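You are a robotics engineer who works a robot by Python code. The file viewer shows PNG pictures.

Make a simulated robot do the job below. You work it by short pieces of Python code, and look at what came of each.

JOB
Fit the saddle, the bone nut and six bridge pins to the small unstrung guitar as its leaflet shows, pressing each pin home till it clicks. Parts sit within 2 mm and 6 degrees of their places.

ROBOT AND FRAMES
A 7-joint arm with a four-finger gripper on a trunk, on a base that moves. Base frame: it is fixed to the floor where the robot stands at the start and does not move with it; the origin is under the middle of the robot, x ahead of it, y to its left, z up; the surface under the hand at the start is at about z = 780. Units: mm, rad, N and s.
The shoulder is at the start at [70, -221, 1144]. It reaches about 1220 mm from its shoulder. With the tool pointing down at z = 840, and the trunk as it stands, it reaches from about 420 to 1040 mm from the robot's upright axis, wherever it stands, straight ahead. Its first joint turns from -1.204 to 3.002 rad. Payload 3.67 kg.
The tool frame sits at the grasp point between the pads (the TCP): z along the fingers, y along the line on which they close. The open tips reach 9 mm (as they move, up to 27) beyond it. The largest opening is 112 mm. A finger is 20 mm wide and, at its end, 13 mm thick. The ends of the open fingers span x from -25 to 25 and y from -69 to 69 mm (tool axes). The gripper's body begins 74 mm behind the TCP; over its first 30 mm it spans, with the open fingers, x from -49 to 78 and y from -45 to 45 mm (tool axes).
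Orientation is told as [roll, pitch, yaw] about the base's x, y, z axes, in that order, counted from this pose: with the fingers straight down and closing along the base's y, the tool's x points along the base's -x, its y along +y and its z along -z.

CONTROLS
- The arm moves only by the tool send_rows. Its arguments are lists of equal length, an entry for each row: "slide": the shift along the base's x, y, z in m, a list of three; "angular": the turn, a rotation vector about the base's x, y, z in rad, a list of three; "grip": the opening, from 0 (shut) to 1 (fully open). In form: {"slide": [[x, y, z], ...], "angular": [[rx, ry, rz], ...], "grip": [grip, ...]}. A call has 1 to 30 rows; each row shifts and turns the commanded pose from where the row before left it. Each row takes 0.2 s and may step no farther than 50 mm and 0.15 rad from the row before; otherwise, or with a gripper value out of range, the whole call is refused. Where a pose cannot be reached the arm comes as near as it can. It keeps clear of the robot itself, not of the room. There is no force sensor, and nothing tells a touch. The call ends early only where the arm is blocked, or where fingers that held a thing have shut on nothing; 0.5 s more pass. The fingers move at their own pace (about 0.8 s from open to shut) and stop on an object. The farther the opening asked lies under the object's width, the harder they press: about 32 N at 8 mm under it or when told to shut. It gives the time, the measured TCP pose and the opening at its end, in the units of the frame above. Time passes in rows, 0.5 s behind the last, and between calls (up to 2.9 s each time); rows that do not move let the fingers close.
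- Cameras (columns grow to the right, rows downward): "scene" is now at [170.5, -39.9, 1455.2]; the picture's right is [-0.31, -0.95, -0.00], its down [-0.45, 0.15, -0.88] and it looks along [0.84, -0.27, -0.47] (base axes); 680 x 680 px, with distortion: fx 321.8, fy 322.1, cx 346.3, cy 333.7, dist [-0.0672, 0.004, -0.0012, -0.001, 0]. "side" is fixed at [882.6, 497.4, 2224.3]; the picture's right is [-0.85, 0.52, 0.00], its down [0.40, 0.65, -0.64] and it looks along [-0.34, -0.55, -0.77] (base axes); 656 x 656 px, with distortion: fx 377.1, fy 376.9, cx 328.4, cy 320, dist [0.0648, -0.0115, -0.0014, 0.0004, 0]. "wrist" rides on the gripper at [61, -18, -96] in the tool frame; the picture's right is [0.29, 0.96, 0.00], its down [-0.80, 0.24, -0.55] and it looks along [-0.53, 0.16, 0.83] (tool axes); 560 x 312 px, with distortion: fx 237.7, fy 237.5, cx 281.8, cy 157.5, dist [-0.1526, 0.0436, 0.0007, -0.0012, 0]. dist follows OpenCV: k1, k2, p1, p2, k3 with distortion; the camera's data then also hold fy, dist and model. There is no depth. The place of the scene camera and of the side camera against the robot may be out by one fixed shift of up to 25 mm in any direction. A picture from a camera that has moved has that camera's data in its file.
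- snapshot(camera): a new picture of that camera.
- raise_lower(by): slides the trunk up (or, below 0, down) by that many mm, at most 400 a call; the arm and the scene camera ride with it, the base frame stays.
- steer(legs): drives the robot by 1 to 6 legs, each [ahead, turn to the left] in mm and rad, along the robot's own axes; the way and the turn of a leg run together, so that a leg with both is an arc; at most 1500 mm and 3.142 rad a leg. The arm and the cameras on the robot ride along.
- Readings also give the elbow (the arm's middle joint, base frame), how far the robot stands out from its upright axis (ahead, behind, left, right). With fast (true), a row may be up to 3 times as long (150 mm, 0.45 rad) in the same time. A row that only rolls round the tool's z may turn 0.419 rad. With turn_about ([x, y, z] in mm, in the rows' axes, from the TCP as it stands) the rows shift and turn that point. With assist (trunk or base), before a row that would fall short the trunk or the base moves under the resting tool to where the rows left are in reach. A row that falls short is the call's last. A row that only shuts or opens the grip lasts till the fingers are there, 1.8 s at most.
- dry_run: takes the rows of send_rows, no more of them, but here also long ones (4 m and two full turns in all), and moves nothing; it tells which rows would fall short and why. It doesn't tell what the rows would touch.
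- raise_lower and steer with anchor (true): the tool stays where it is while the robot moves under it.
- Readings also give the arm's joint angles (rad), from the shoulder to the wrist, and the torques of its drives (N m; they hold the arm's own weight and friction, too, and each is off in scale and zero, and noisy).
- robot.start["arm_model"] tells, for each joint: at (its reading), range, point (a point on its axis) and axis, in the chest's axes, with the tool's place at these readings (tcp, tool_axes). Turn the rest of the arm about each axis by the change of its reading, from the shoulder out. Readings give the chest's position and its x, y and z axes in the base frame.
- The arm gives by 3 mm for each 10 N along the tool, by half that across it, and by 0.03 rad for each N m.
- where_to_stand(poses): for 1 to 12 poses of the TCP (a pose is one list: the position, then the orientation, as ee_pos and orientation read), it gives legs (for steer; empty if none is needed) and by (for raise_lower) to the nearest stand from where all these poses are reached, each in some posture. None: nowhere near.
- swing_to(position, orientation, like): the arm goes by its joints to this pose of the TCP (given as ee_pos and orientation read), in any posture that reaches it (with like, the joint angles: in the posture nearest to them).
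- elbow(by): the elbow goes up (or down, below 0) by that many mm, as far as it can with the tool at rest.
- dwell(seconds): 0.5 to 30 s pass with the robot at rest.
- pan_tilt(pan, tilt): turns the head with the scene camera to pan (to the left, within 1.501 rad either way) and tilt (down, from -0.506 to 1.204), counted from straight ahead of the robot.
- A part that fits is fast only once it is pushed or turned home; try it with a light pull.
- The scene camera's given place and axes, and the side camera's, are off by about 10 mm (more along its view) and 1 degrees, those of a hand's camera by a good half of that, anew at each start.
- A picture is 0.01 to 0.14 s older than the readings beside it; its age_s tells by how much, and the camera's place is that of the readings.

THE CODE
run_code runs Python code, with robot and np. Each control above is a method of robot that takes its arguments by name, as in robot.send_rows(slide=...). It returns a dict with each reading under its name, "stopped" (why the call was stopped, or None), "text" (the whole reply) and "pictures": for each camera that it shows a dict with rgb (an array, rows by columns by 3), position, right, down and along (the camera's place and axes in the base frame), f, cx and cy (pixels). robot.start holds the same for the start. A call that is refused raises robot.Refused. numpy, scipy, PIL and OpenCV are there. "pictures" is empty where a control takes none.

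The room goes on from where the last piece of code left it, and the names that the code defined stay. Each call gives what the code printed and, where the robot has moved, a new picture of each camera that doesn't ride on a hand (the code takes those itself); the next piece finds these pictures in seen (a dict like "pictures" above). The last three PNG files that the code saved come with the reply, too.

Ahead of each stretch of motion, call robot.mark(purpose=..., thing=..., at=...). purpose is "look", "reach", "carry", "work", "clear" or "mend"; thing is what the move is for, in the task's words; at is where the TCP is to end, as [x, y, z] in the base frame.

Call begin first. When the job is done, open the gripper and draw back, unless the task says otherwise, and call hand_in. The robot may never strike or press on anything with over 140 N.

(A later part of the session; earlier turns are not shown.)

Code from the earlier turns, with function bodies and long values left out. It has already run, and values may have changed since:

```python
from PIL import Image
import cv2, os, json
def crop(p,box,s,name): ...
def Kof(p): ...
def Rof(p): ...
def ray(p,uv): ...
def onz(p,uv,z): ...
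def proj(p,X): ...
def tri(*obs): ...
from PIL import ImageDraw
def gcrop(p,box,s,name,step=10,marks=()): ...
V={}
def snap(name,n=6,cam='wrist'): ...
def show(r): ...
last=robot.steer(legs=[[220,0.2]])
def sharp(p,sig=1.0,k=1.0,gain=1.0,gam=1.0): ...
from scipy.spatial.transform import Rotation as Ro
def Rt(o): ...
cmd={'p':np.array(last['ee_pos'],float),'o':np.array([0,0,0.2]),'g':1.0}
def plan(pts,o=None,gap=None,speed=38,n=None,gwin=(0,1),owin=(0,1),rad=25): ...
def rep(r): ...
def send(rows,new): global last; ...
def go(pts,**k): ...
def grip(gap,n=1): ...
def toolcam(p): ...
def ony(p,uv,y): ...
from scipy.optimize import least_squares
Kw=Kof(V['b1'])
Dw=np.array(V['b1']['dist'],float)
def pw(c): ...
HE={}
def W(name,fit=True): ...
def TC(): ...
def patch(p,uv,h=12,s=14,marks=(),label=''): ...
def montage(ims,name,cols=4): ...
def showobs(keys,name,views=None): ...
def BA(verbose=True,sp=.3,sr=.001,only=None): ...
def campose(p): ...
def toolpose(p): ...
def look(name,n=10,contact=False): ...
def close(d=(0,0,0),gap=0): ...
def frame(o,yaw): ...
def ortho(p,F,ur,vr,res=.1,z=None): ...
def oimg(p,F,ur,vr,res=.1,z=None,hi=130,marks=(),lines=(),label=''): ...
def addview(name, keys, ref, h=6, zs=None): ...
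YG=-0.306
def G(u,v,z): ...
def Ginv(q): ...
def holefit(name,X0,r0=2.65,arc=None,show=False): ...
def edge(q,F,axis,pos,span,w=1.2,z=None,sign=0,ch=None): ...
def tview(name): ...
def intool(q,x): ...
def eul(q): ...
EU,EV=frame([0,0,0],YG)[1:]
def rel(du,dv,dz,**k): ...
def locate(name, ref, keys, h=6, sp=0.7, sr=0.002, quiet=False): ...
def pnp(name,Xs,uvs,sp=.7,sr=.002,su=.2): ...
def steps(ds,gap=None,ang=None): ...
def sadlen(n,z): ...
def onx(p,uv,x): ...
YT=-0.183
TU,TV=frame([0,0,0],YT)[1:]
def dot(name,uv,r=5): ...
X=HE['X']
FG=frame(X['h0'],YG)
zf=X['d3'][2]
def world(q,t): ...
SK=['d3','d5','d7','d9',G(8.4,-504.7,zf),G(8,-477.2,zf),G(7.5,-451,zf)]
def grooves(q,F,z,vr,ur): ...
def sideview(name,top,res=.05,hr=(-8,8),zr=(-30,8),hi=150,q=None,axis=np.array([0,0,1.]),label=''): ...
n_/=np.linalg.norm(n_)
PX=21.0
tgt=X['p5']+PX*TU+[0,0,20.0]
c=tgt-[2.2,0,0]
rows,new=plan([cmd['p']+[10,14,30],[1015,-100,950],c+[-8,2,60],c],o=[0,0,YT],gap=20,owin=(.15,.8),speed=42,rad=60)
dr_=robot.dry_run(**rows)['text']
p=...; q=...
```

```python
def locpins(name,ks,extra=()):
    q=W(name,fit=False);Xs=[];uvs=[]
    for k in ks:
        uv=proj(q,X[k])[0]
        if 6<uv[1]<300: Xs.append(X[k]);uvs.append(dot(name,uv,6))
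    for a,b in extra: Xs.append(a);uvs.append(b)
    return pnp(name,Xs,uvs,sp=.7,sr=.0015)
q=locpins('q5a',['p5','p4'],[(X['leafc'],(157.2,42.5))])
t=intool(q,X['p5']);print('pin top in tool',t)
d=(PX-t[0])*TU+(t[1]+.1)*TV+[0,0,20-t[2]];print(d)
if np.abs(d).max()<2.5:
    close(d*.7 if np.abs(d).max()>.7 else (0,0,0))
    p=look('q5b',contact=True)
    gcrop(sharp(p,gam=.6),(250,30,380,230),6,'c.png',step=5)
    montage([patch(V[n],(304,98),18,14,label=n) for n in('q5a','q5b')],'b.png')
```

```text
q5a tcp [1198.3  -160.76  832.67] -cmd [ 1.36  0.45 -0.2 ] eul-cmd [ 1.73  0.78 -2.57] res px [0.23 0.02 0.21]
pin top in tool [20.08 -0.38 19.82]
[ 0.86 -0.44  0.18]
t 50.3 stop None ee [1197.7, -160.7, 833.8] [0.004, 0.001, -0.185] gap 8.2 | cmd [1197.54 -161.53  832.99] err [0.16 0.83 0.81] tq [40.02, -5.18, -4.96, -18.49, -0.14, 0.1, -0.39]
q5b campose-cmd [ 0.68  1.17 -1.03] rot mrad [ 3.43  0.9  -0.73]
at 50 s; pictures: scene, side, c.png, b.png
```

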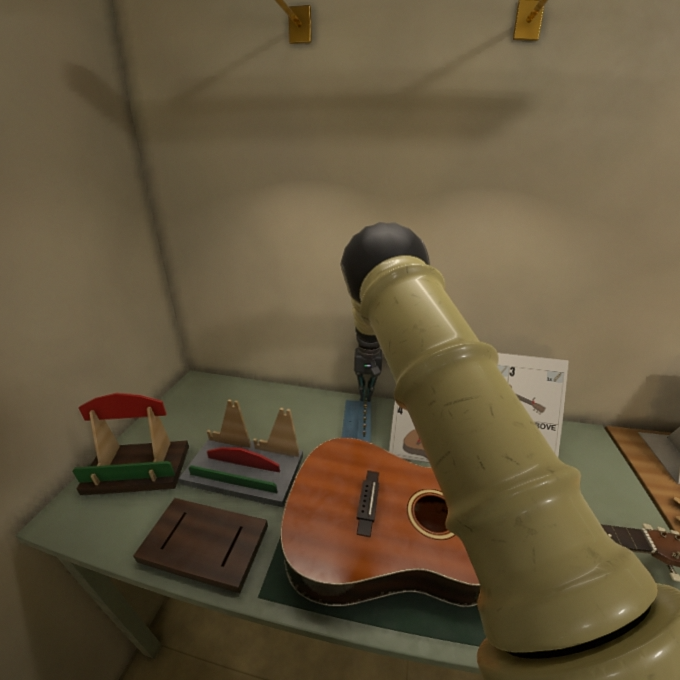

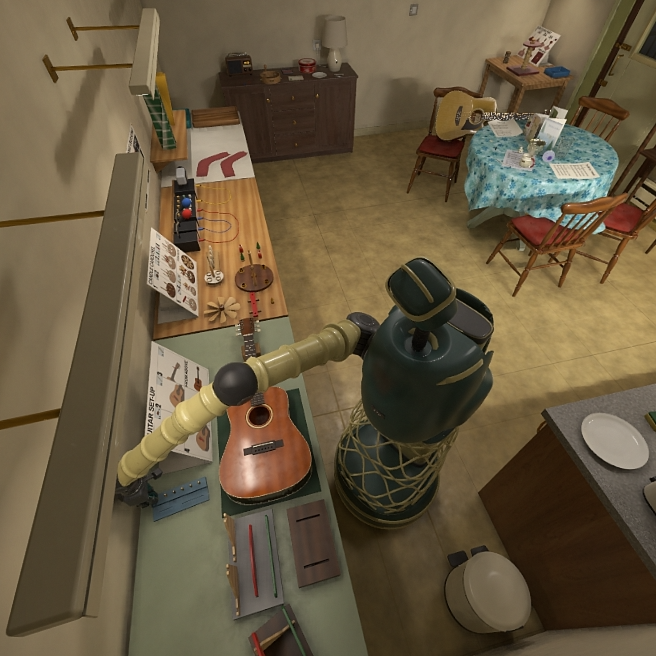

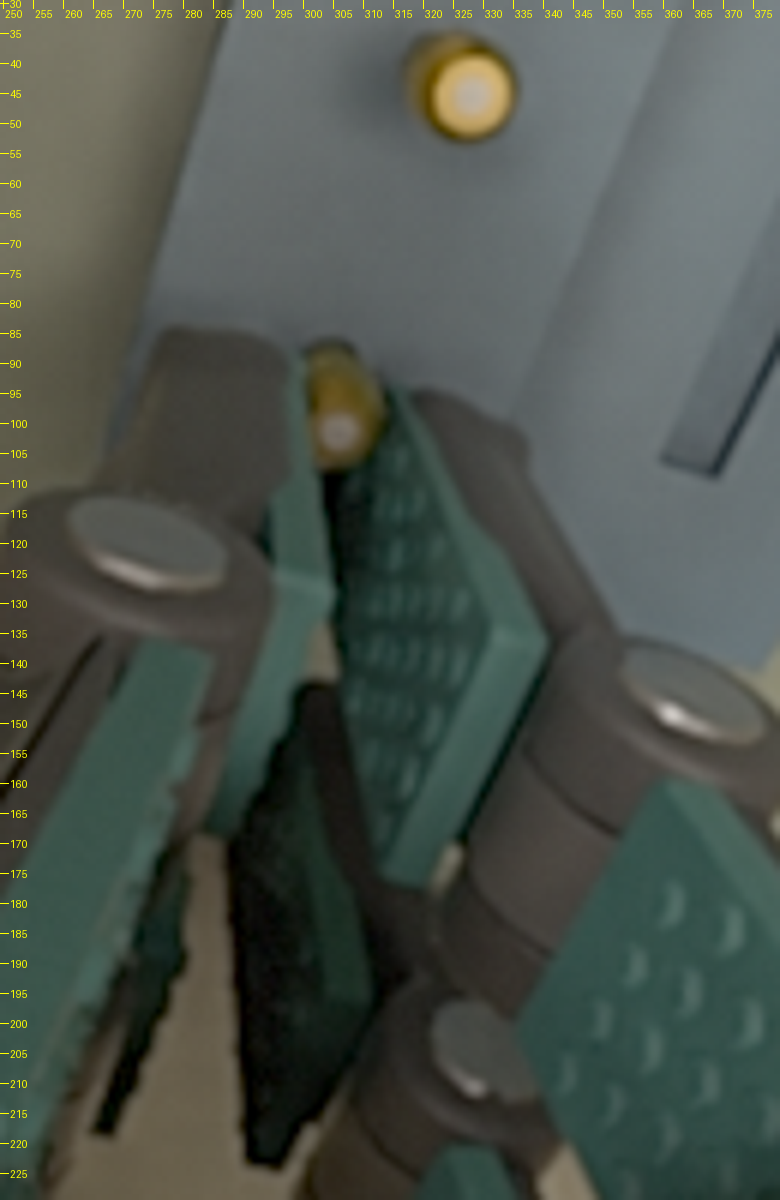

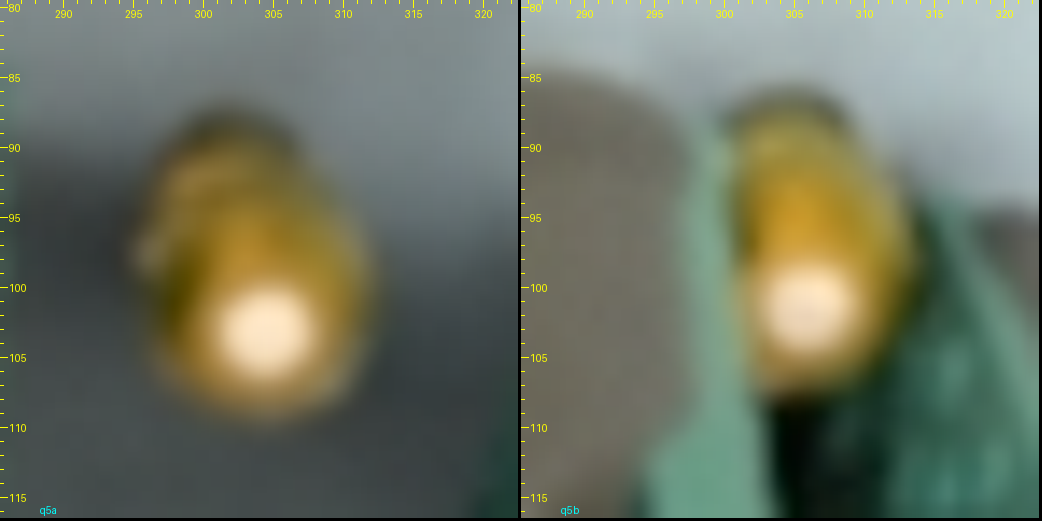

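```python
tgt=G(PX,0.1,933)
robot.mark(purpose='carry',thing='bridge pin',at=G(PX,0,908).tolist())
c=cmd['p'];e=tgt-[.5,-.6,0]
go([c+[0,0,60],c*[1,1,0]+[-75,14,950],e+35*EU+[0,0,20],e],o=[0,0,YG],owin=(.2,.85),speed=38,rad=45)
p=look('h0a',contact=True); crop(p,(0,0,560,312),2,'a.png')
gcrop(sharp(p,gam=.6),(255,45,345,135),10,'c.png',step=5)
montage([patch(V[n],(304,95),18,14,label=n) for n in('q5b','h0a')],'b.png')
```

```text
t 54.2 stop None ee [788.2, -88.1, 932.2] [0.0, 0.003, -0.304] gap 8.2 | cmd [789.29 -87.   933.  ] err [-1.09 -1.1  -0.8 ] tq [22.65, 5.12, -3.81, -10.12, -0.23, 0.04, -0.37]
h0a campose-cmd [ 0.44 -1.68 -1.29] rot mrad [0.54 2.99 2.69]
at 54 s; pictures: scene, side, a.png, c.png, b.png
```

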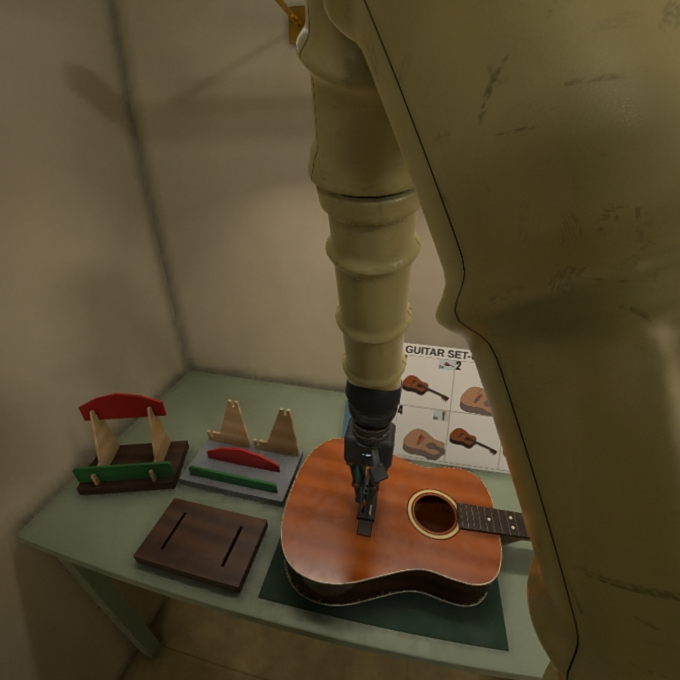

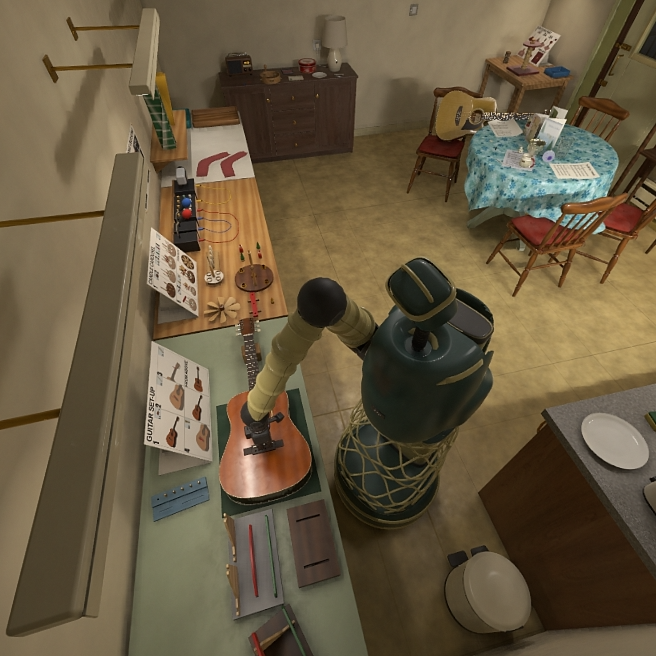

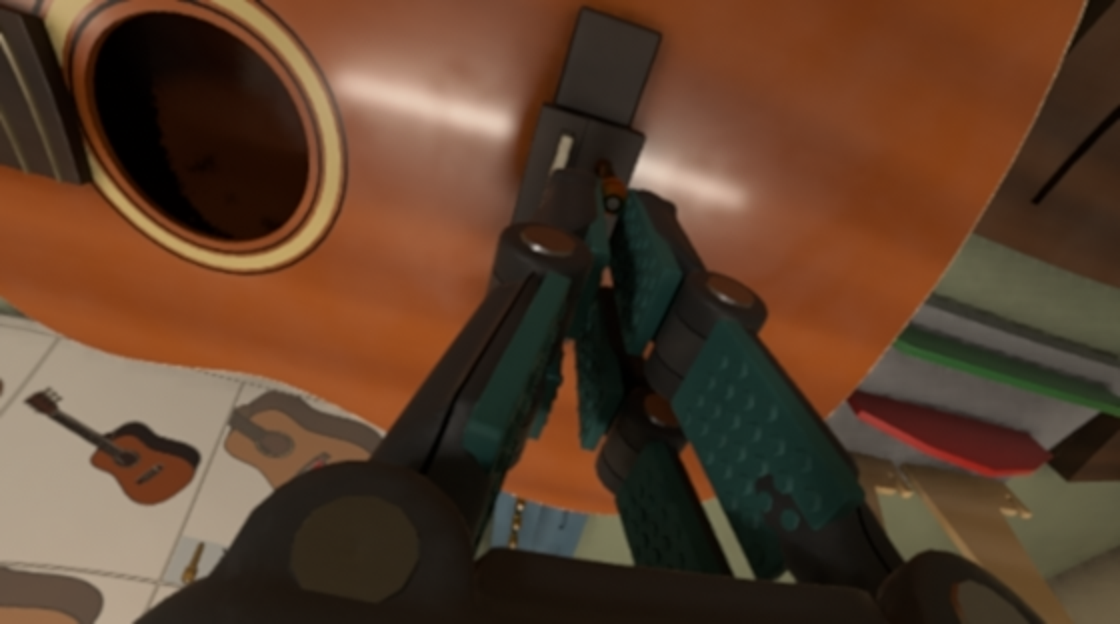

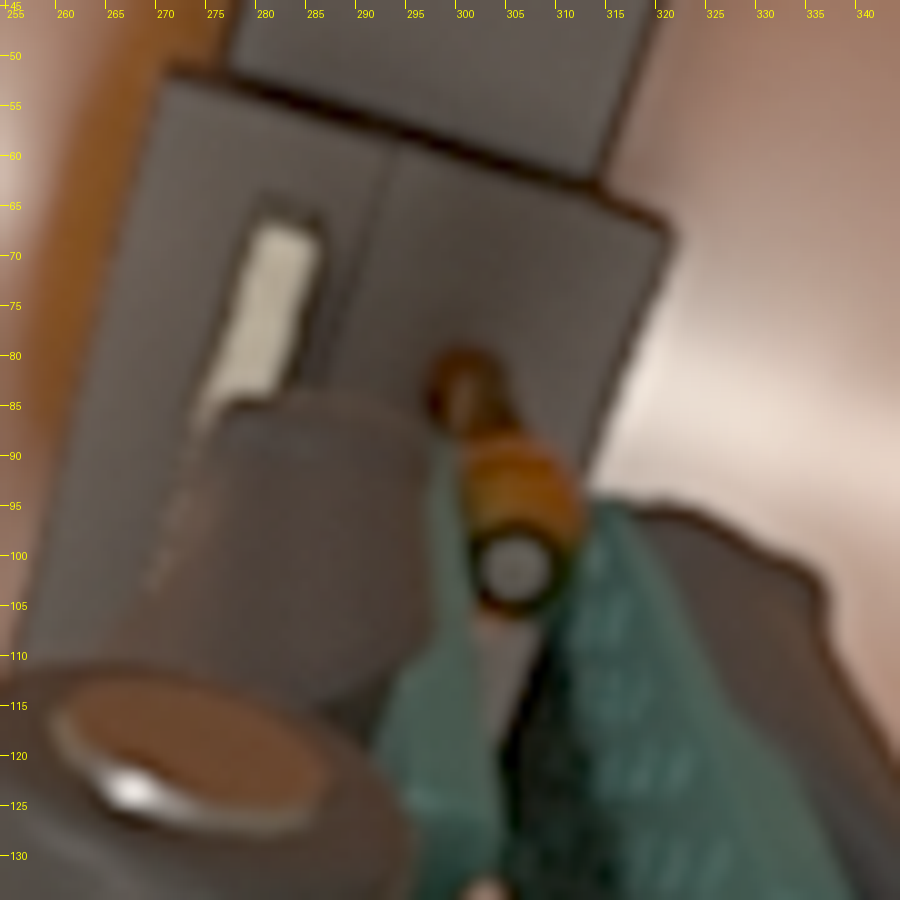

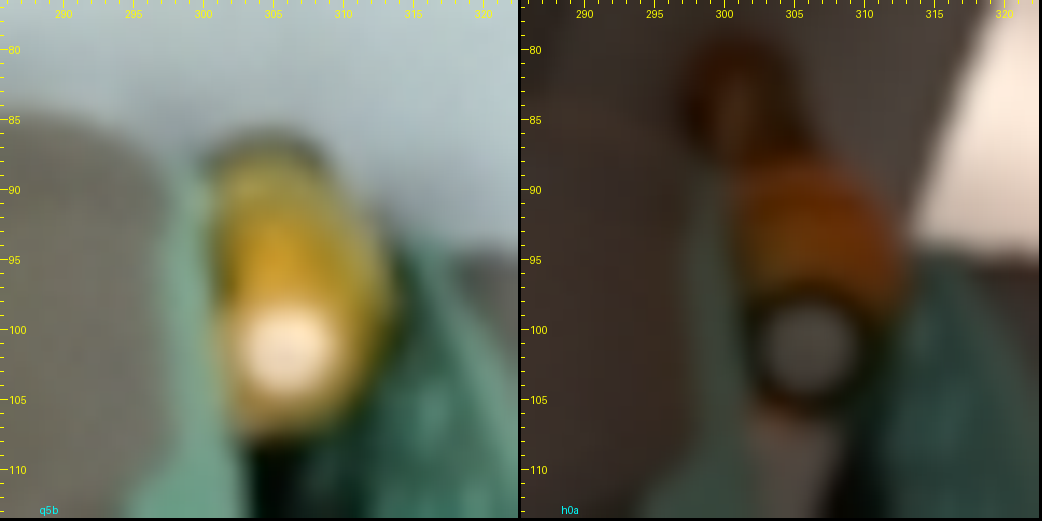

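```python
z0=X['h0'][2]
BK2=[G(-13,10,z0),G(-13,-24,z0),G(-13,-9,z0),'lsh']
q=locate('h0a','b2',BK2,h=8,sp=1)
def circ(c,r,n=40): t=np.linspace(0,2*np.pi,n);return np.array(c)+r*np.c_[np.cos(t),np.sin(t),0*t]
def over(name,curves,uv=(304,93),h=18,s=24,hi=None,gam=.7):
    p=V[name];u0,v0=uv[0]-h,uv[1]-h;f=p['f32'][v0:v0+2*h+1,u0:u0+2*h+1].astype(np.float32)
    f=cv2.resize(f,None,fx=s,fy=s,interpolation=cv2.INTER_CUBIC);hi=hi or f.max()
    im=Image.fromarray((255*np.clip(f/hi,0,1)**gam).astype(np.uint8));d=ImageDraw.Draw(im)
    for pts,c in curves:d.line([((a-u0+.5)*s,(b-v0+.5)*s) for a,b in pts],fill=c)
    for u in range(u0,u0+2*h+1):
        if u%5==0:d.text(((u-u0+.5)*s-8,2),str(u),fill='yellow')
    for v in range(v0,v0+2*h+1):
        if v%5==0:d.text((2,(v-v0+.5)*s-5),str(v),fill='yellow')
    d.text((40,im.height-14),name,fill='cyan');return im
uvp=dot('q5b',(306,101.3),4);top=onz(TC(),uvp,19.8);print(uvp,'pin top in tool',top,ony(TC(),uvp,-.1),'hole in tool',intool(q,X['h0']))
cur=[(proj(q,circ(X['h0'],2.65)),'cyan')]+[(proj(TC(),circ(top+[0,0,dz],r)),c) for dz,r,c in((30,1.7,'red'),(10,3.75,'yellow'),(4,4,'white'))]
montage([over('h0a',[],hi=80,s=20),over('h0a',cur,hi=80,s=20)],'a.png')
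qb=locate('q5b','q5a',['p4','leafc',onz(W('q5a'),(393,42),784),onz(W('q5a'),(362,108),784)],h=9,sp=1)
tp=world(qb,top);print('pin top world when gripped',tp,(tp-X['p5'])@TU,(tp-X['p5'])@TV)
```

```text
[760.35 -67.92 874.96] 0.95 [-0.5  -0.36] [323.    67.54] 
   [ 750.11 -100.34  874.96] 0.93 [0.42 0.49] [271.6   52.45] 
   [754.63 -86.04 874.96] 0.94 [-0.78 -3.25] [289.17  57.77] 
   lsh 0.99 [-1.13  1.32] [ 62.57 228.93] 
h0a tcp [789.21 -88.27 933.06] -cmd [-0.08 -1.27  0.06] eul-cmd [0.26 3.5  1.79] res px [0.03 1.36 4.97 0.02]
(306.0337323177367, 101.32499093217264) pin top in tool [21.34  0.03 19.8 ] [21.54 -0.1  19.18] hole in tool [20.44  0.73 58.17]
   p4 0.99 [-1.34  1.61] [328.23  45.56] 
   leafc 1.0 [-1.28  1.28] [158.77  40.52] 
   [1145.39 -107.97  784.  ] 1.0 [-1.52  1.88] [395.9   40.43] 
   [1187.58 -115.8   784.  ] 0.98 [-1.12  1.86] [364.42 107.08] 
q5b tcp [1199.37 -162.03  832.21] -cmd [ 1.83 -0.5  -0.78] eul-cmd [ 2.49  0.81 -2.05] res px [0.04 0.05 0.17 0.12]
pin top world when gripped [1178.39 -158.02  812.43] 0.015978532016670228 -0.635603039618357
at 54 s; pictures: a.png
```

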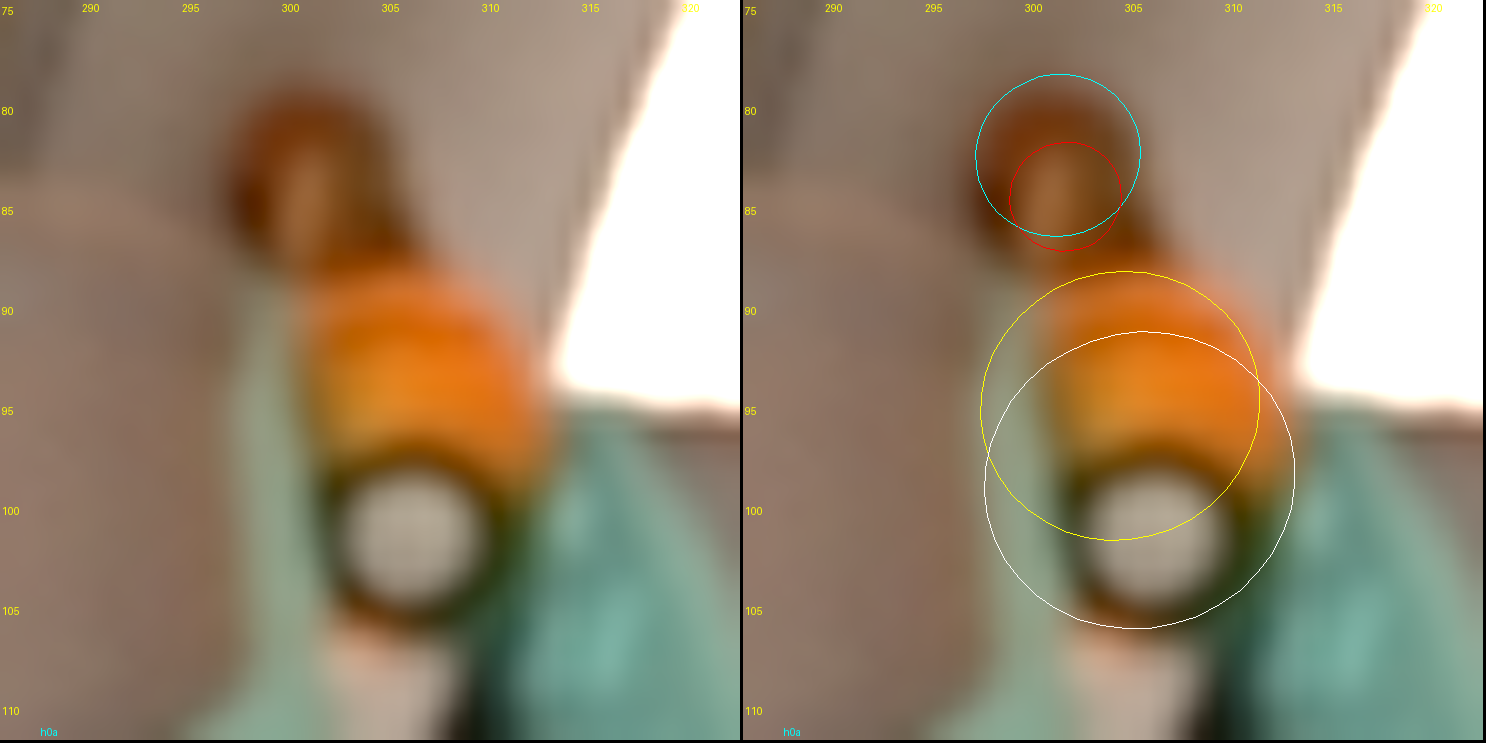

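```python
ZW=z0-4.5
EDG=[('u',-13,(-18,-11),1,None,z0),('u',-13,(-7,1),1,None,z0),('v',10,(-11,-5),1,0,z0),('v',10,(-4,2),1,0,z0),('v',-24,(-11,-4),1,2,z0),('v',-24,(-3,4),1,2,z0)]
def bedges(q,du=0,dv=0,w=1.2):
    return [edge(q,FG,a,p0+(du if a=='u' else dv),tuple(np.add(sp,dv if a=='u' else du)),w=w,z=z,sign=sg,ch=ch) for a,p0,sp,sg,ch,z in EDG]
for n in('b3','b4','b5'): locate(n,'b2',['h0',G(-13,10,z0),G(-13,-24,z0),G(-13,-9,z0),'lsh'],h=8,sp=1.5,quiet=True)
for n in('b1','b2','b3','b4','b5','h0a'): print(n,bedges(W(n)))
c,r,uv=holefit('h0a',X['h0'],arc=(np.radians(130),np.radians(300)));print(Ginv(c),r)
montage([oimg(W(n),FG,(-48,15),(-30,15),.08,hi=110,label=n) for n in('b2','h0a')],'a.png',2)
for n in('b2','b3','b4','h0a'):
    q=W(n);print(n,[(edge(q,FG,'u',-42,(-15,-3),w=2,z=z,sign=1,ch=2),edge(q,FG,'v',3,(-38,-18),w=2,z=z,sign=1,ch=0)) for z in(z0-3,z0-5,z0-7)])
```

```text
b3 tcp [ 791.62 -103.67  910.  ] -cmd [ 0.33 -0.47  0.3 ] eul-cmd [ 1.08 -0.   -1.05] res px [0.06 0.31 0.19 0.13 0.02]
b4 tcp [ 792.95 -103.7   904.91] -cmd [ 0.41 -0.63  0.71] eul-cmd [ 1.14 -1.11 -0.61] res px [0.12 0.12 0.03 0.04 0.02]
b5 tcp [ 792.91 -103.74  902.06] -cmd [ 0.35 -0.77  3.36] eul-cmd [ 1.83 -0.59  0.07] res px [0.09 0.16 0.05 0.08 0.04]
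code24:20: RuntimeWarning: invalid value encountered in scalar divide
  i=d.argmax();wt=np.clip(d-.6*d[i],0,None)*(np.abs(xs-xs[i])<.7);return round(float((wt*xs).sum()/wt.sum()),2)
b1 [nan, -12.78, 10.79, 11.0, -23.09, -22.97]
b2 [-13.06, -13.35, 9.95, 9.87, -23.71, -23.76]
b3 [-13.06, -13.3, 9.98, 9.91, -23.74, -23.54]
b4 [-13.05, -13.31, 9.93, 9.9, -23.71, -23.56]
b5 [-13.07, -13.29, 10.0, 9.91, -23.74, -23.58]
h0a [-12.5, -12.68, 9.97, 9.94, -23.49, -23.62]
[0.75 0.19 0.  ] 2.9411499030707846
b2 [(-41.5, 4.36), (-41.66, 4.73), (-41.86, 4.87)]
b3 [(-42.17, 4.38), (-42.35, 4.75), (-42.51, 4.93)]
b4 [(-41.92, 4.32), (-42.12, 4.75), (-42.31, 3.41)]
h0a [(-41.58, 4.65), (-41.65, 4.78), (-41.71, 4.86)]
at 54 s; pictures: a.png
```

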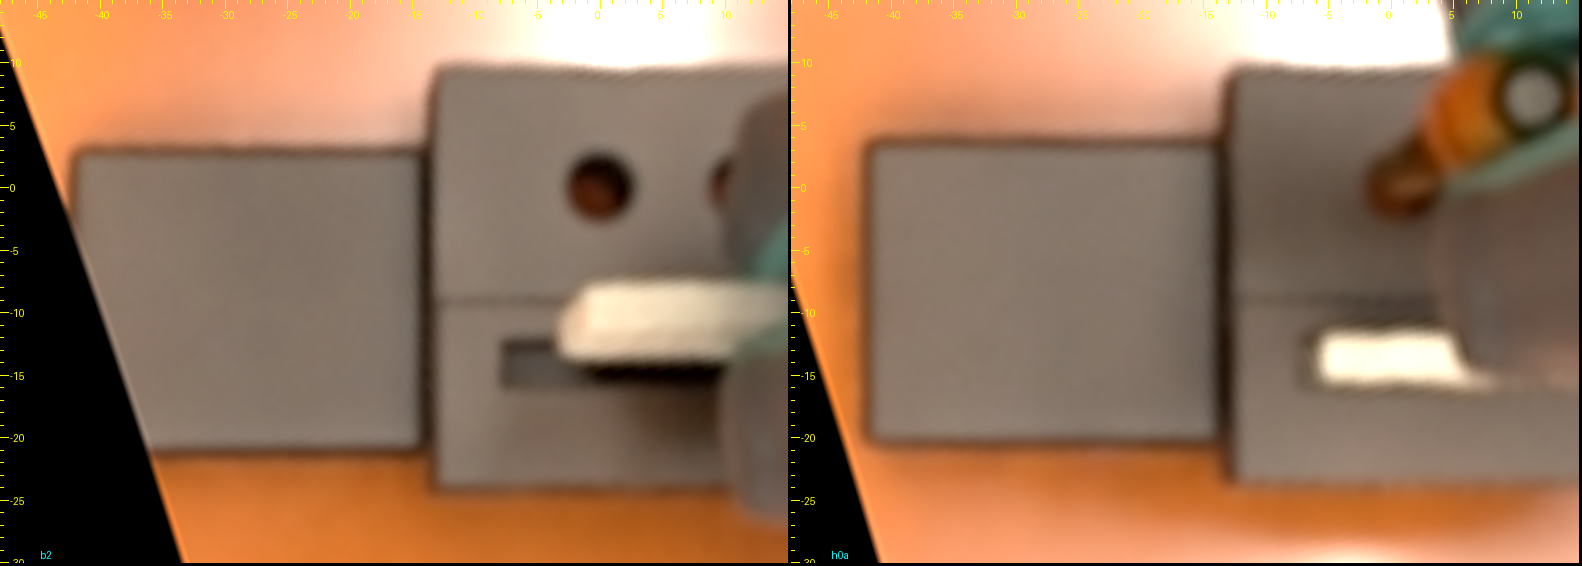

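```python
for zz in (z0-8,z0-10,z0-12): print(zz,[(edge(W(n),FG,'v',-89,(26,31.5),w=6,z=zz,sign=-1,ch=1)) for n in('b1','b2','b4','drive')],[(edge(W(n),FG,'u',78,(-142,-136),w=6,z=zz,sign=-1,ch=1)) for n in('b1','b2','b4','drive')])
montage([oimg(W('h0a'),FG,(-30,100),(-200,-70),.15,z=z0-10,hi=200)],'a.png',2)
```

```text
866.9615286545644 [-85.99, -86.03, -86.02, -85.1] [80.68, 80.72, 80.66, 80.25]
864.9615286545644 [-87.03, -86.77, -86.75, -83.71] [81.84, 82.41, 82.36, 80.13]
862.9615286545644 [-88.04, -87.52, -87.5, -83.41] [82.69, 83.42, 83.44, 80.0]
at 54 s; pictures: a.png
```

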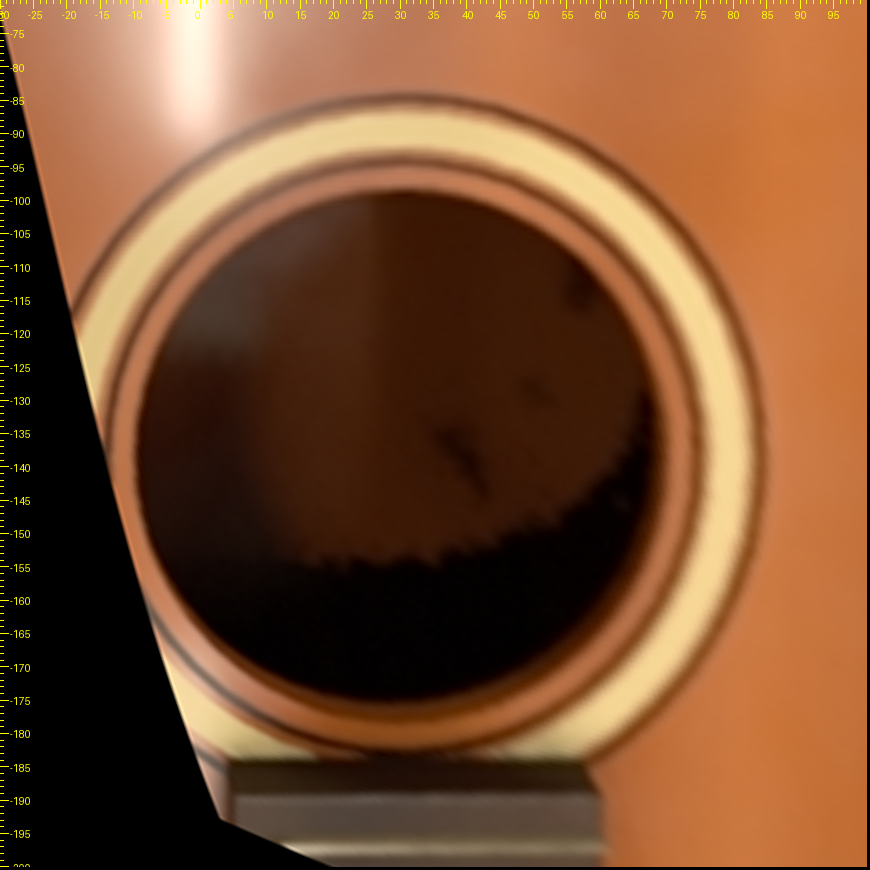

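```python
ZR=z0-8
def ringpts(q,c,r0):
    out=[];g=q['f32'][...,1].astype(np.float32)
    for a in np.radians(np.r_[-45:101:12,150:166:12]):
        rs=np.arange(r0-7,r0+7,.1);P_=c+np.outer(rs,np.cos(a)*EU+np.sin(a)*EV);uv=proj(q,P_).astype(np.float32)
        if uv[:,1].min()<2 or uv[:,0].min()<2: continue
        I=cv2.remap(g,uv[None,:,0],uv[None,:,1],cv2.INTER_CUBIC);d=np.gradient(cv2.GaussianBlur(I,(0,0),3)[0])
        w1=np.clip(d-.6*d.max(),0,None);w2=np.clip(-d+.6*d.min(),0,None);r1,r2=(w1*rs).sum()/w1.sum(),(w2*rs).sum()/w2.sum()
        if 5<r2-r1<7.8: out.append(proj(q,c+(r1+r2)/2*(np.cos(a)*EU+np.sin(a)*EV))[0])
    return np.array(out)
q=W('b2');RC_=G(28.75,-137.5,ZR);pts=np.array([onz(q,uv,ZR) for uv in ringpts(q,RC_,48.5)])
s=least_squares(lambda x:np.linalg.norm(pts[:,:2]-x[:2],axis=1)-x[2],[*RC_[:2],48.5]);RC_=np.r_[s.x[:2],ZR];RR=s.x[2];print(Ginv(RC_),RR,s.fun)
EREF=np.mean([bedges(W(n)) for n in('b2','b3','b4')],0)
def locb(name,sp=1.0,sr=.002,quiet=False):
    HE['cam'].pop(name,None);t,R=toolpose(V[name]);x=np.zeros(6)
    def cam(x): Rr=Ro.from_rotvec(x[3:]).as_matrix()@R;return t+x[:3]+Rr@HE['C'],Rr@HE['RC']
    nrm=lambda uv:np.c_[cv2.undistortPointsIter(np.array(uv,float)[:,None],Kw,Dw,None,None,(3,100,1e-9))[:,0],np.ones(len(uv))]
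    for it in range(3):
        q=W(name);m=bedges(q,w=2.2 if it==0 else 1.0);ok=[i for i in range(len(m)) if np.isfinite(m[i])]
        eu=nrm([proj(q,G(m[i],np.mean(EDG[i][2]),z0) if EDG[i][0]=='u' else G(np.mean(EDG[i][2]),m[i],z0))[0] for i in ok])
        ax=np.array([EU if EDG[i][0]=='u' else EV for i in ok]);ru=nrm(ringpts(q,RC_,RR))
        F=frame(X['lsh'],0);a=ortho(W('b2'),F,(-12,12),(-12,12),.15)[0];b=ortho(q,F,(-21,21),(-21,21),.15)[0]
        _,mx,_,l=cv2.minMaxLoc(cv2.matchTemplate(b,a,cv2.TM_CCOEFF_NORMED));lu=proj(q,X['lsh']+[l[0]*.15-9,9-l[1]*.15,0])[0]
        def f(x):
            c,Rc=cam(x);d=eu@Rc.T;P1=c+d*((z0-c[2])/d[:,2:]);d=ru@Rc.T;P2=c+d*((ZR-c[2])/d[:,2:])
            return np.r_[(((P1-X['h0'])*ax).sum(1)-EREF[ok])/.07,(np.linalg.norm(P2-RC_,axis=1)-RR)/.12,(pw((X['lsh']-c)@Rc)[0]-lu)/(.3 if mx>.9 else 99),x[:3]/sp,x[3:]/sr]
        s=least_squares(f,x,x_scale=[1,1,1,.003,.003,.003],loss='soft_l1');x=s.x;HE['cam'][name]=cam(x)
    q=W(name);g=Ginv(q['tp']);e=q['tp']-V[name]['cmd']
    if not quiet:print(name,'tcp in G',g,'-cmd(u,v,z)',np.array([e@EU,e@EV,e[2]]),'eul-cmd',(eul(q)-V[name]['cmdo'])*1e3,'edge res',s.fun[:len(ok)]*.07,'ring rms %.2f'%np.std(s.fun[len(ok):-8]*.12),'lsh',s.fun[-8:-6]*.3)
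    return q
for n in('b2','b3','b4','b5','b6','b7','b8','b9','b10','b11','b12','b13','h0a'):q=locb(n)
print('pin tip in G',Ginv(world(q,top+[0,0,30])))
cur=[(proj(q,circ(X['h0'],2.65)),'cyan')]+[(proj(TC(),circ(top+[0,0,dz],r)),c) for dz,r,c in((30,1.7,'red'),(10,3.75,'yellow'))]
montage([over('h0a',cur,hi=80,s=20)],'a.png')
```

```text
[  29.08 -137.14   -8.  ] 48.33864875018863 [ 0.01 -0.07  0.06 -0.07  0.01  0.07  0.04  0.04  0.11 -0.27 -0.03  0.11]
b2 tcp in G [ 31.19 -13.75  40.53] -cmd(u,v,z) [ 1.77  0.22 -0.51] eul-cmd [ 0.53 -0.81 -1.16] edge res [ 0.01 -0.01  0.02 -0.    0.03 -0.13] ring rms 0.10 lsh [-0.02 -0.01]
b3 tcp in G [ 27.58 -14.69  35.01] -cmd(u,v,z) [ 0.45 -0.37  0.27] eul-cmd [ 0.68  0.29 -1.69] edge res [-0.02  0.01  0.   -0.02 -0.03  0.05] ring rms 0.12 lsh [0.07 0.07]
b4 tcp in G [ 28.84 -14.37  30.09] -cmd(u,v,z) [ 0.57 -0.55  0.86] eul-cmd [ 1.46 -0.56 -1.05] edge res [-0.    0.01 -0.01  0.01 -0.02  0.02] ring rms 0.11 lsh [-0.02  0.02]
b5 tcp in G [ 28.84 -14.35  27.02] -cmd(u,v,z) [ 0.56 -0.63  3.28] eul-cmd [ 1.55 -0.43 -0.18] edge res [-0.03  0.03  0.01 -0.02 -0.03  0.03] ring rms 0.10 lsh [-0.05  0.05]
b6 tcp in G [ 28.85 -14.34  26.91] -cmd(u,v,z) [ 0.57 -0.62  7.17] eul-cmd [ 1.3  -0.56 -0.18] edge res [-0.02  0.02  0.02 -0.01 -0.04  0.01] ring rms 0.11 lsh [-0.02  0.  ]
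b7 tcp in G [ 28.28 -14.31  28.75] -cmd(u,v,z) [-0.   -0.59 -0.29] eul-cmd [ 1.18  0.32 -0.82] edge res [ 0.03 -0.04 -0.02  0.   -0.02  0.05] ring rms 0.06 lsh [0.06 0.08]
b8 tcp in G [ 28.38 -13.65  26.76] -cmd(u,v,z) [-0.19  0.07 11.22] eul-cmd [-0.37  0.14 -0.6 ] edge res [ 0.05 -0.05 -0.03  0.03  0.01 -0.04] ring rms 0.08 lsh [0.03 0.02]
b9 tcp in G [ 28.96 -14.56  29.1 ] -cmd(u,v,z) [ 0.19 -0.74  0.06] eul-cmd [ 0.79  0.51 -0.7 ] edge res [-0.01 -0.   -0.   -0.02 -0.    0.03] ring rms 0.10 lsh [0.06 0.07]
b10 tcp in G [ 29.35 -14.35  29.44] -cmd(u,v,z) [ 0.58 -0.54  0.4 ] eul-cmd [ 0.7   0.94 -0.97] edge res [-0.03  0.02 -0.    0.01 -0.01 -0.03] ring rms 0.08 lsh [0.08 0.03]
b11 tcp in G [ 29.33 -14.39  29.2 ] -cmd(u,v,z) [ 0.56 -0.57  9.16] eul-cmd [ 2.65 -0.22 -0.51] edge res [ 0.    0.01  0.02  0.   -0.02 -0.01] ring rms 0.11 lsh [-0.06 -0.08]
b12 tcp in G [ 29.03 -14.8   31.77] -cmd(u,v,z) [ 0.25 -0.98  0.63] eul-cmd [ 1.72  0.42 -0.69] edge res [-0.02  0.01  0.03  0.01 -0.02 -0.06] ring rms 0.08 lsh [ 0.06 -0.07]
b13 tcp in G [ 29.66 -14.82  28.21] -cmd(u,v,z) [ 0.58 -1.2   0.67] eul-cmd [ 2.26  0.79 -0.03] edge res [ 0.   -0.    0.03  0.01 -0.01 -0.15] ring rms 0.12 lsh [ 0.06 -0.1 ]
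h0a tcp in G [20.01 -0.77 58.21] -cmd(u,v,z) [-0.33 -1.29  0.18] eul-cmd [0.32 3.36 2.44] edge res [-0.04  0.04 -0.03  0.02  0.11 -0.09] ring rms 0.08 lsh [-0. -0.]
pin tip in G [-1.5  -0.78  8.49]
at 54 s; pictures: a.png
```

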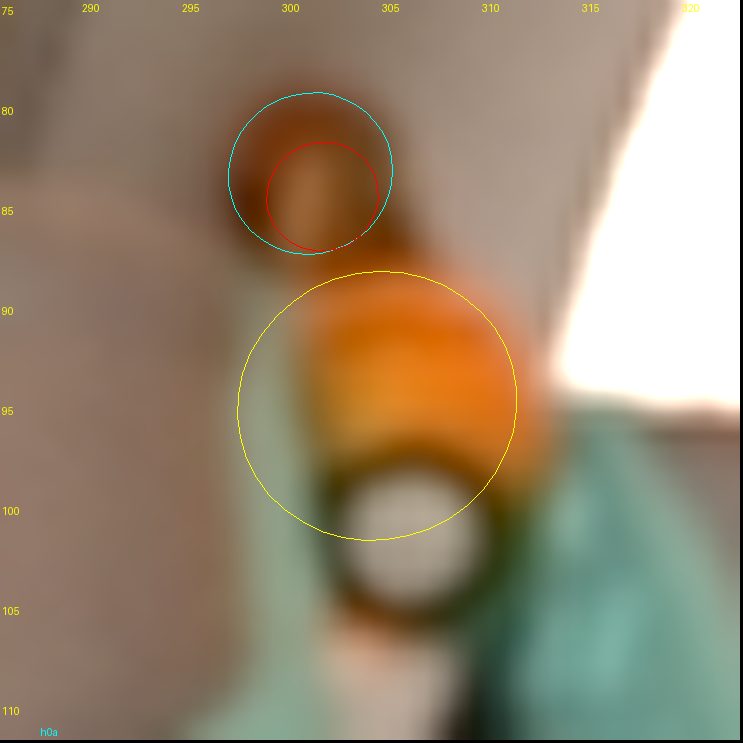

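```python
steps([(.95,.33,-2),(0,0,-3),(0,0,-1.5)])
p=look('h0b');q=locb('h0b')
print('pin tip in G',Ginv(world(q,top+[0,0,30])))
def pinover(n,hole,top,L=30):
    return over(n,[(proj(W(n),circ(hole,2.65)),'cyan')]+[(proj(TC(),circ(top+[0,0,dz],r)),c) for dz,r,c in((L,1.7,'red'),(10,3.75,'yellow'),(0,1.6,'white'))],hi=80,s=16)
montage([over('h0b',[],hi=80,s=16),pinover('h0b',X['h0'],top)],'a.png')
```

```text
t 55.2 stop None ee [791.4, -87.6, 926.2] [0.0, 0.003, -0.304] gap 8.2 | cmd [790.3  -86.97 926.5 ] err [ 1.1  -0.63 -0.3 ] tq [23.13, 4.75, -3.45, -9.79, -0.19, 0.05, -0.41]
h0b campose-cmd [-0.3  -1.18 -0.78] rot mrad [-1.08  4.43  4.1 ]
h0b tcp in G [21.8   0.03 51.94] -cmd(u,v,z) [ 0.51 -0.82  0.41] eul-cmd [0.02 2.89 2.44] edge res [-0.01  0.01 -0.05  0.    0.1  -0.02] ring rms 0.06 lsh [ 0.02 -0.01]
pin tip in G [0.31 0.01 2.21]
at 55 s; pictures: scene, side, a.png
```

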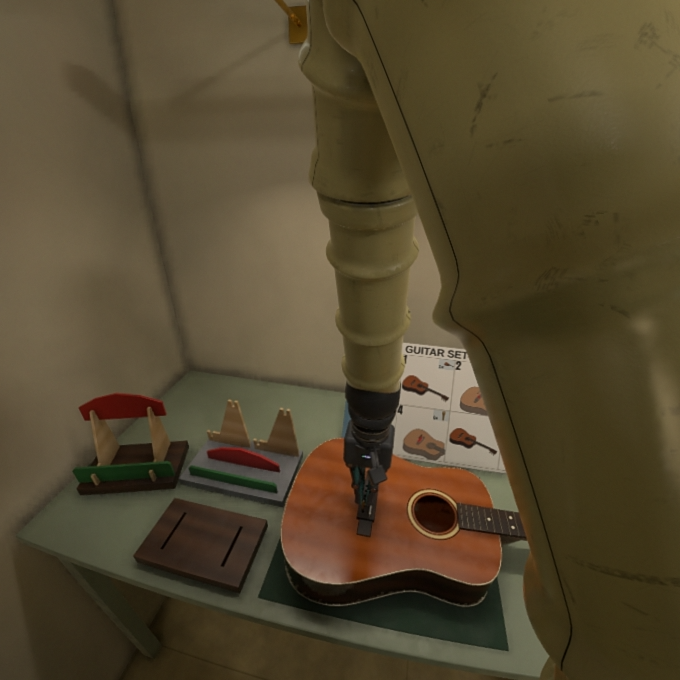

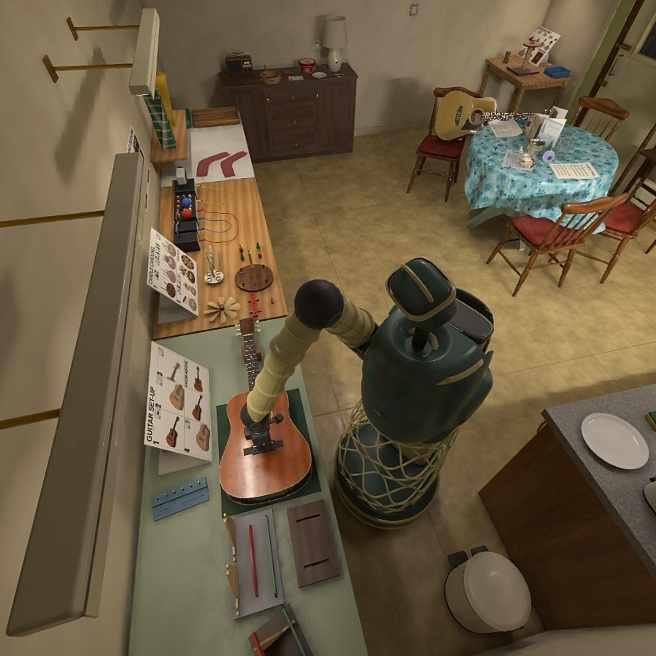

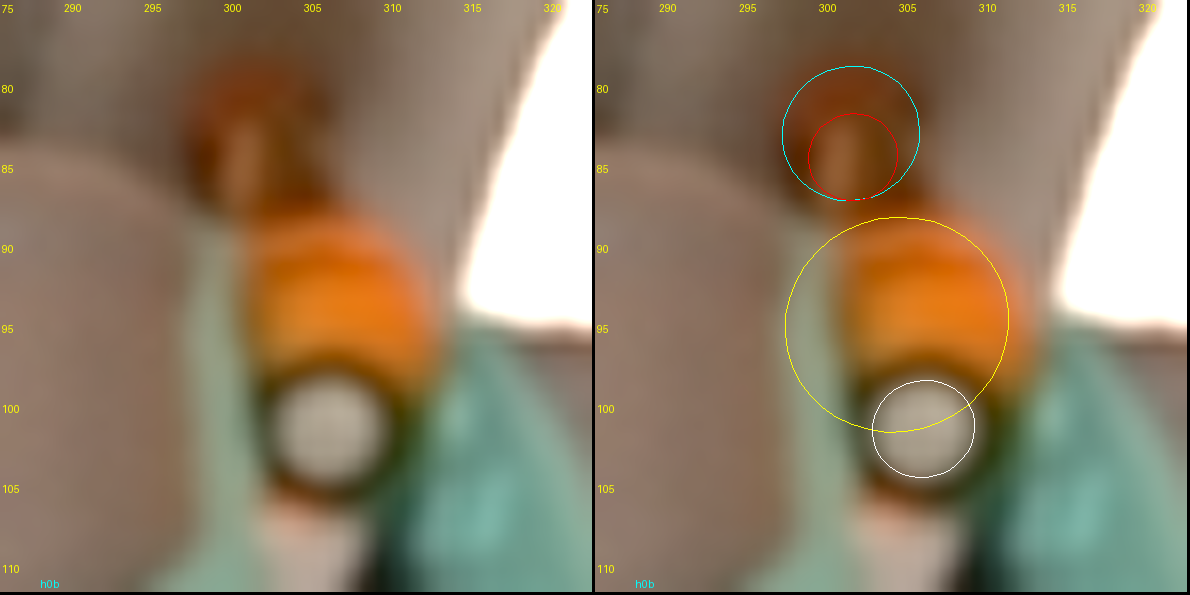

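```python
def pinstate(n,q,hole):
    uv=dot(n,proj(TC(),top)[0],3);t=onz(TC(),uv,top[2]);g=world(q,t)-hole
    print('   dot',np.array(uv),'top in tool',t,'top rel hole',np.array([g@EU,g@EV,g[2]]));return t
steps([(-.15,0,-1.5),(0,0,-2),(0,0,-2.5)])
p=look('h0c',contact=True);q=locb('h0c');pinstate('h0c',q,X['h0'])
if q['tp'][2]-cmd['p'][2]<1.2:
    dz=(z0+33.2)-cmd['p'][2]
    steps([(0,0,dz*.35),(0,0,dz*.4),(0,0,dz*.25)])
    p=look('h0d',contact=True);q=locb('h0d');pinstate('h0d',q,X['h0'])
    montage([over('h0c',[],hi=80,s=16),pinover('h0d',X['h0'],top)],'a.png')
else: montage([over('h0c',[],hi=80,s=16),pinover('h0c',X['h0'],top)],'a.png')
gcrop(sharp(p,gam=.6),(255,45,345,135),8,'c.png',step=5)
```

```text
t 56.7 stop None ee [791.1, -88.7, 920.1] [0.0, 0.003, -0.304] gap 8.2 | cmd [790.16 -86.93 920.5 ] err [ 0.94 -1.77 -0.4 ] tq [22.58, 5.17, -3.83, -9.97, -0.19, 0.21, -0.41]
h0c campose-cmd [-0.3  -1.33 -0.24] rot mrad [-0.06  3.82  3.98]
h0c tcp in G [21.08 -0.4  45.81] -cmd(u,v,z) [-0.06 -1.25  0.27] eul-cmd [0.58 3.29 2.53] edge res [ 0.   -0.   -0.03  0.    0.1  -0.06] ring rms 0.12 lsh [-0.04  0.06]
   dot [306.14 101.19] top in tool [21.43  0.05 19.8 ] top rel hole [-0.41 -0.39 26.08]
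t 57.6 stop None ee [791.1, -86.7, 909.7] [-0.003, 0.005, -0.303] gap 8.2 | cmd [790.16 -86.93 908.16] err [0.94 0.23 1.54] tq [21.67, 3.67, -2.53, -8.44, 0.04, 0.32, -0.34]
h0d campose-cmd [-0.09 -0.32  0.98] rot mrad [-3.1   5.79  3.99]
h0d tcp in G [21.55 -0.01 35.42] -cmd(u,v,z) [ 0.4  -0.86  2.22] eul-cmd [-3.51  5.18  3.64] edge res [ 0.01 -0.01 -0.01 -0.04  0.16  0.01] ring rms 0.10 lsh [-0.   -0.07]
   dot [306.17 101.1 ] top in tool [21.48  0.05 19.8 ] top rel hole [-0.03 -0.1  15.73]
at 58 s; pictures: scene, side, a.png, c.png
```

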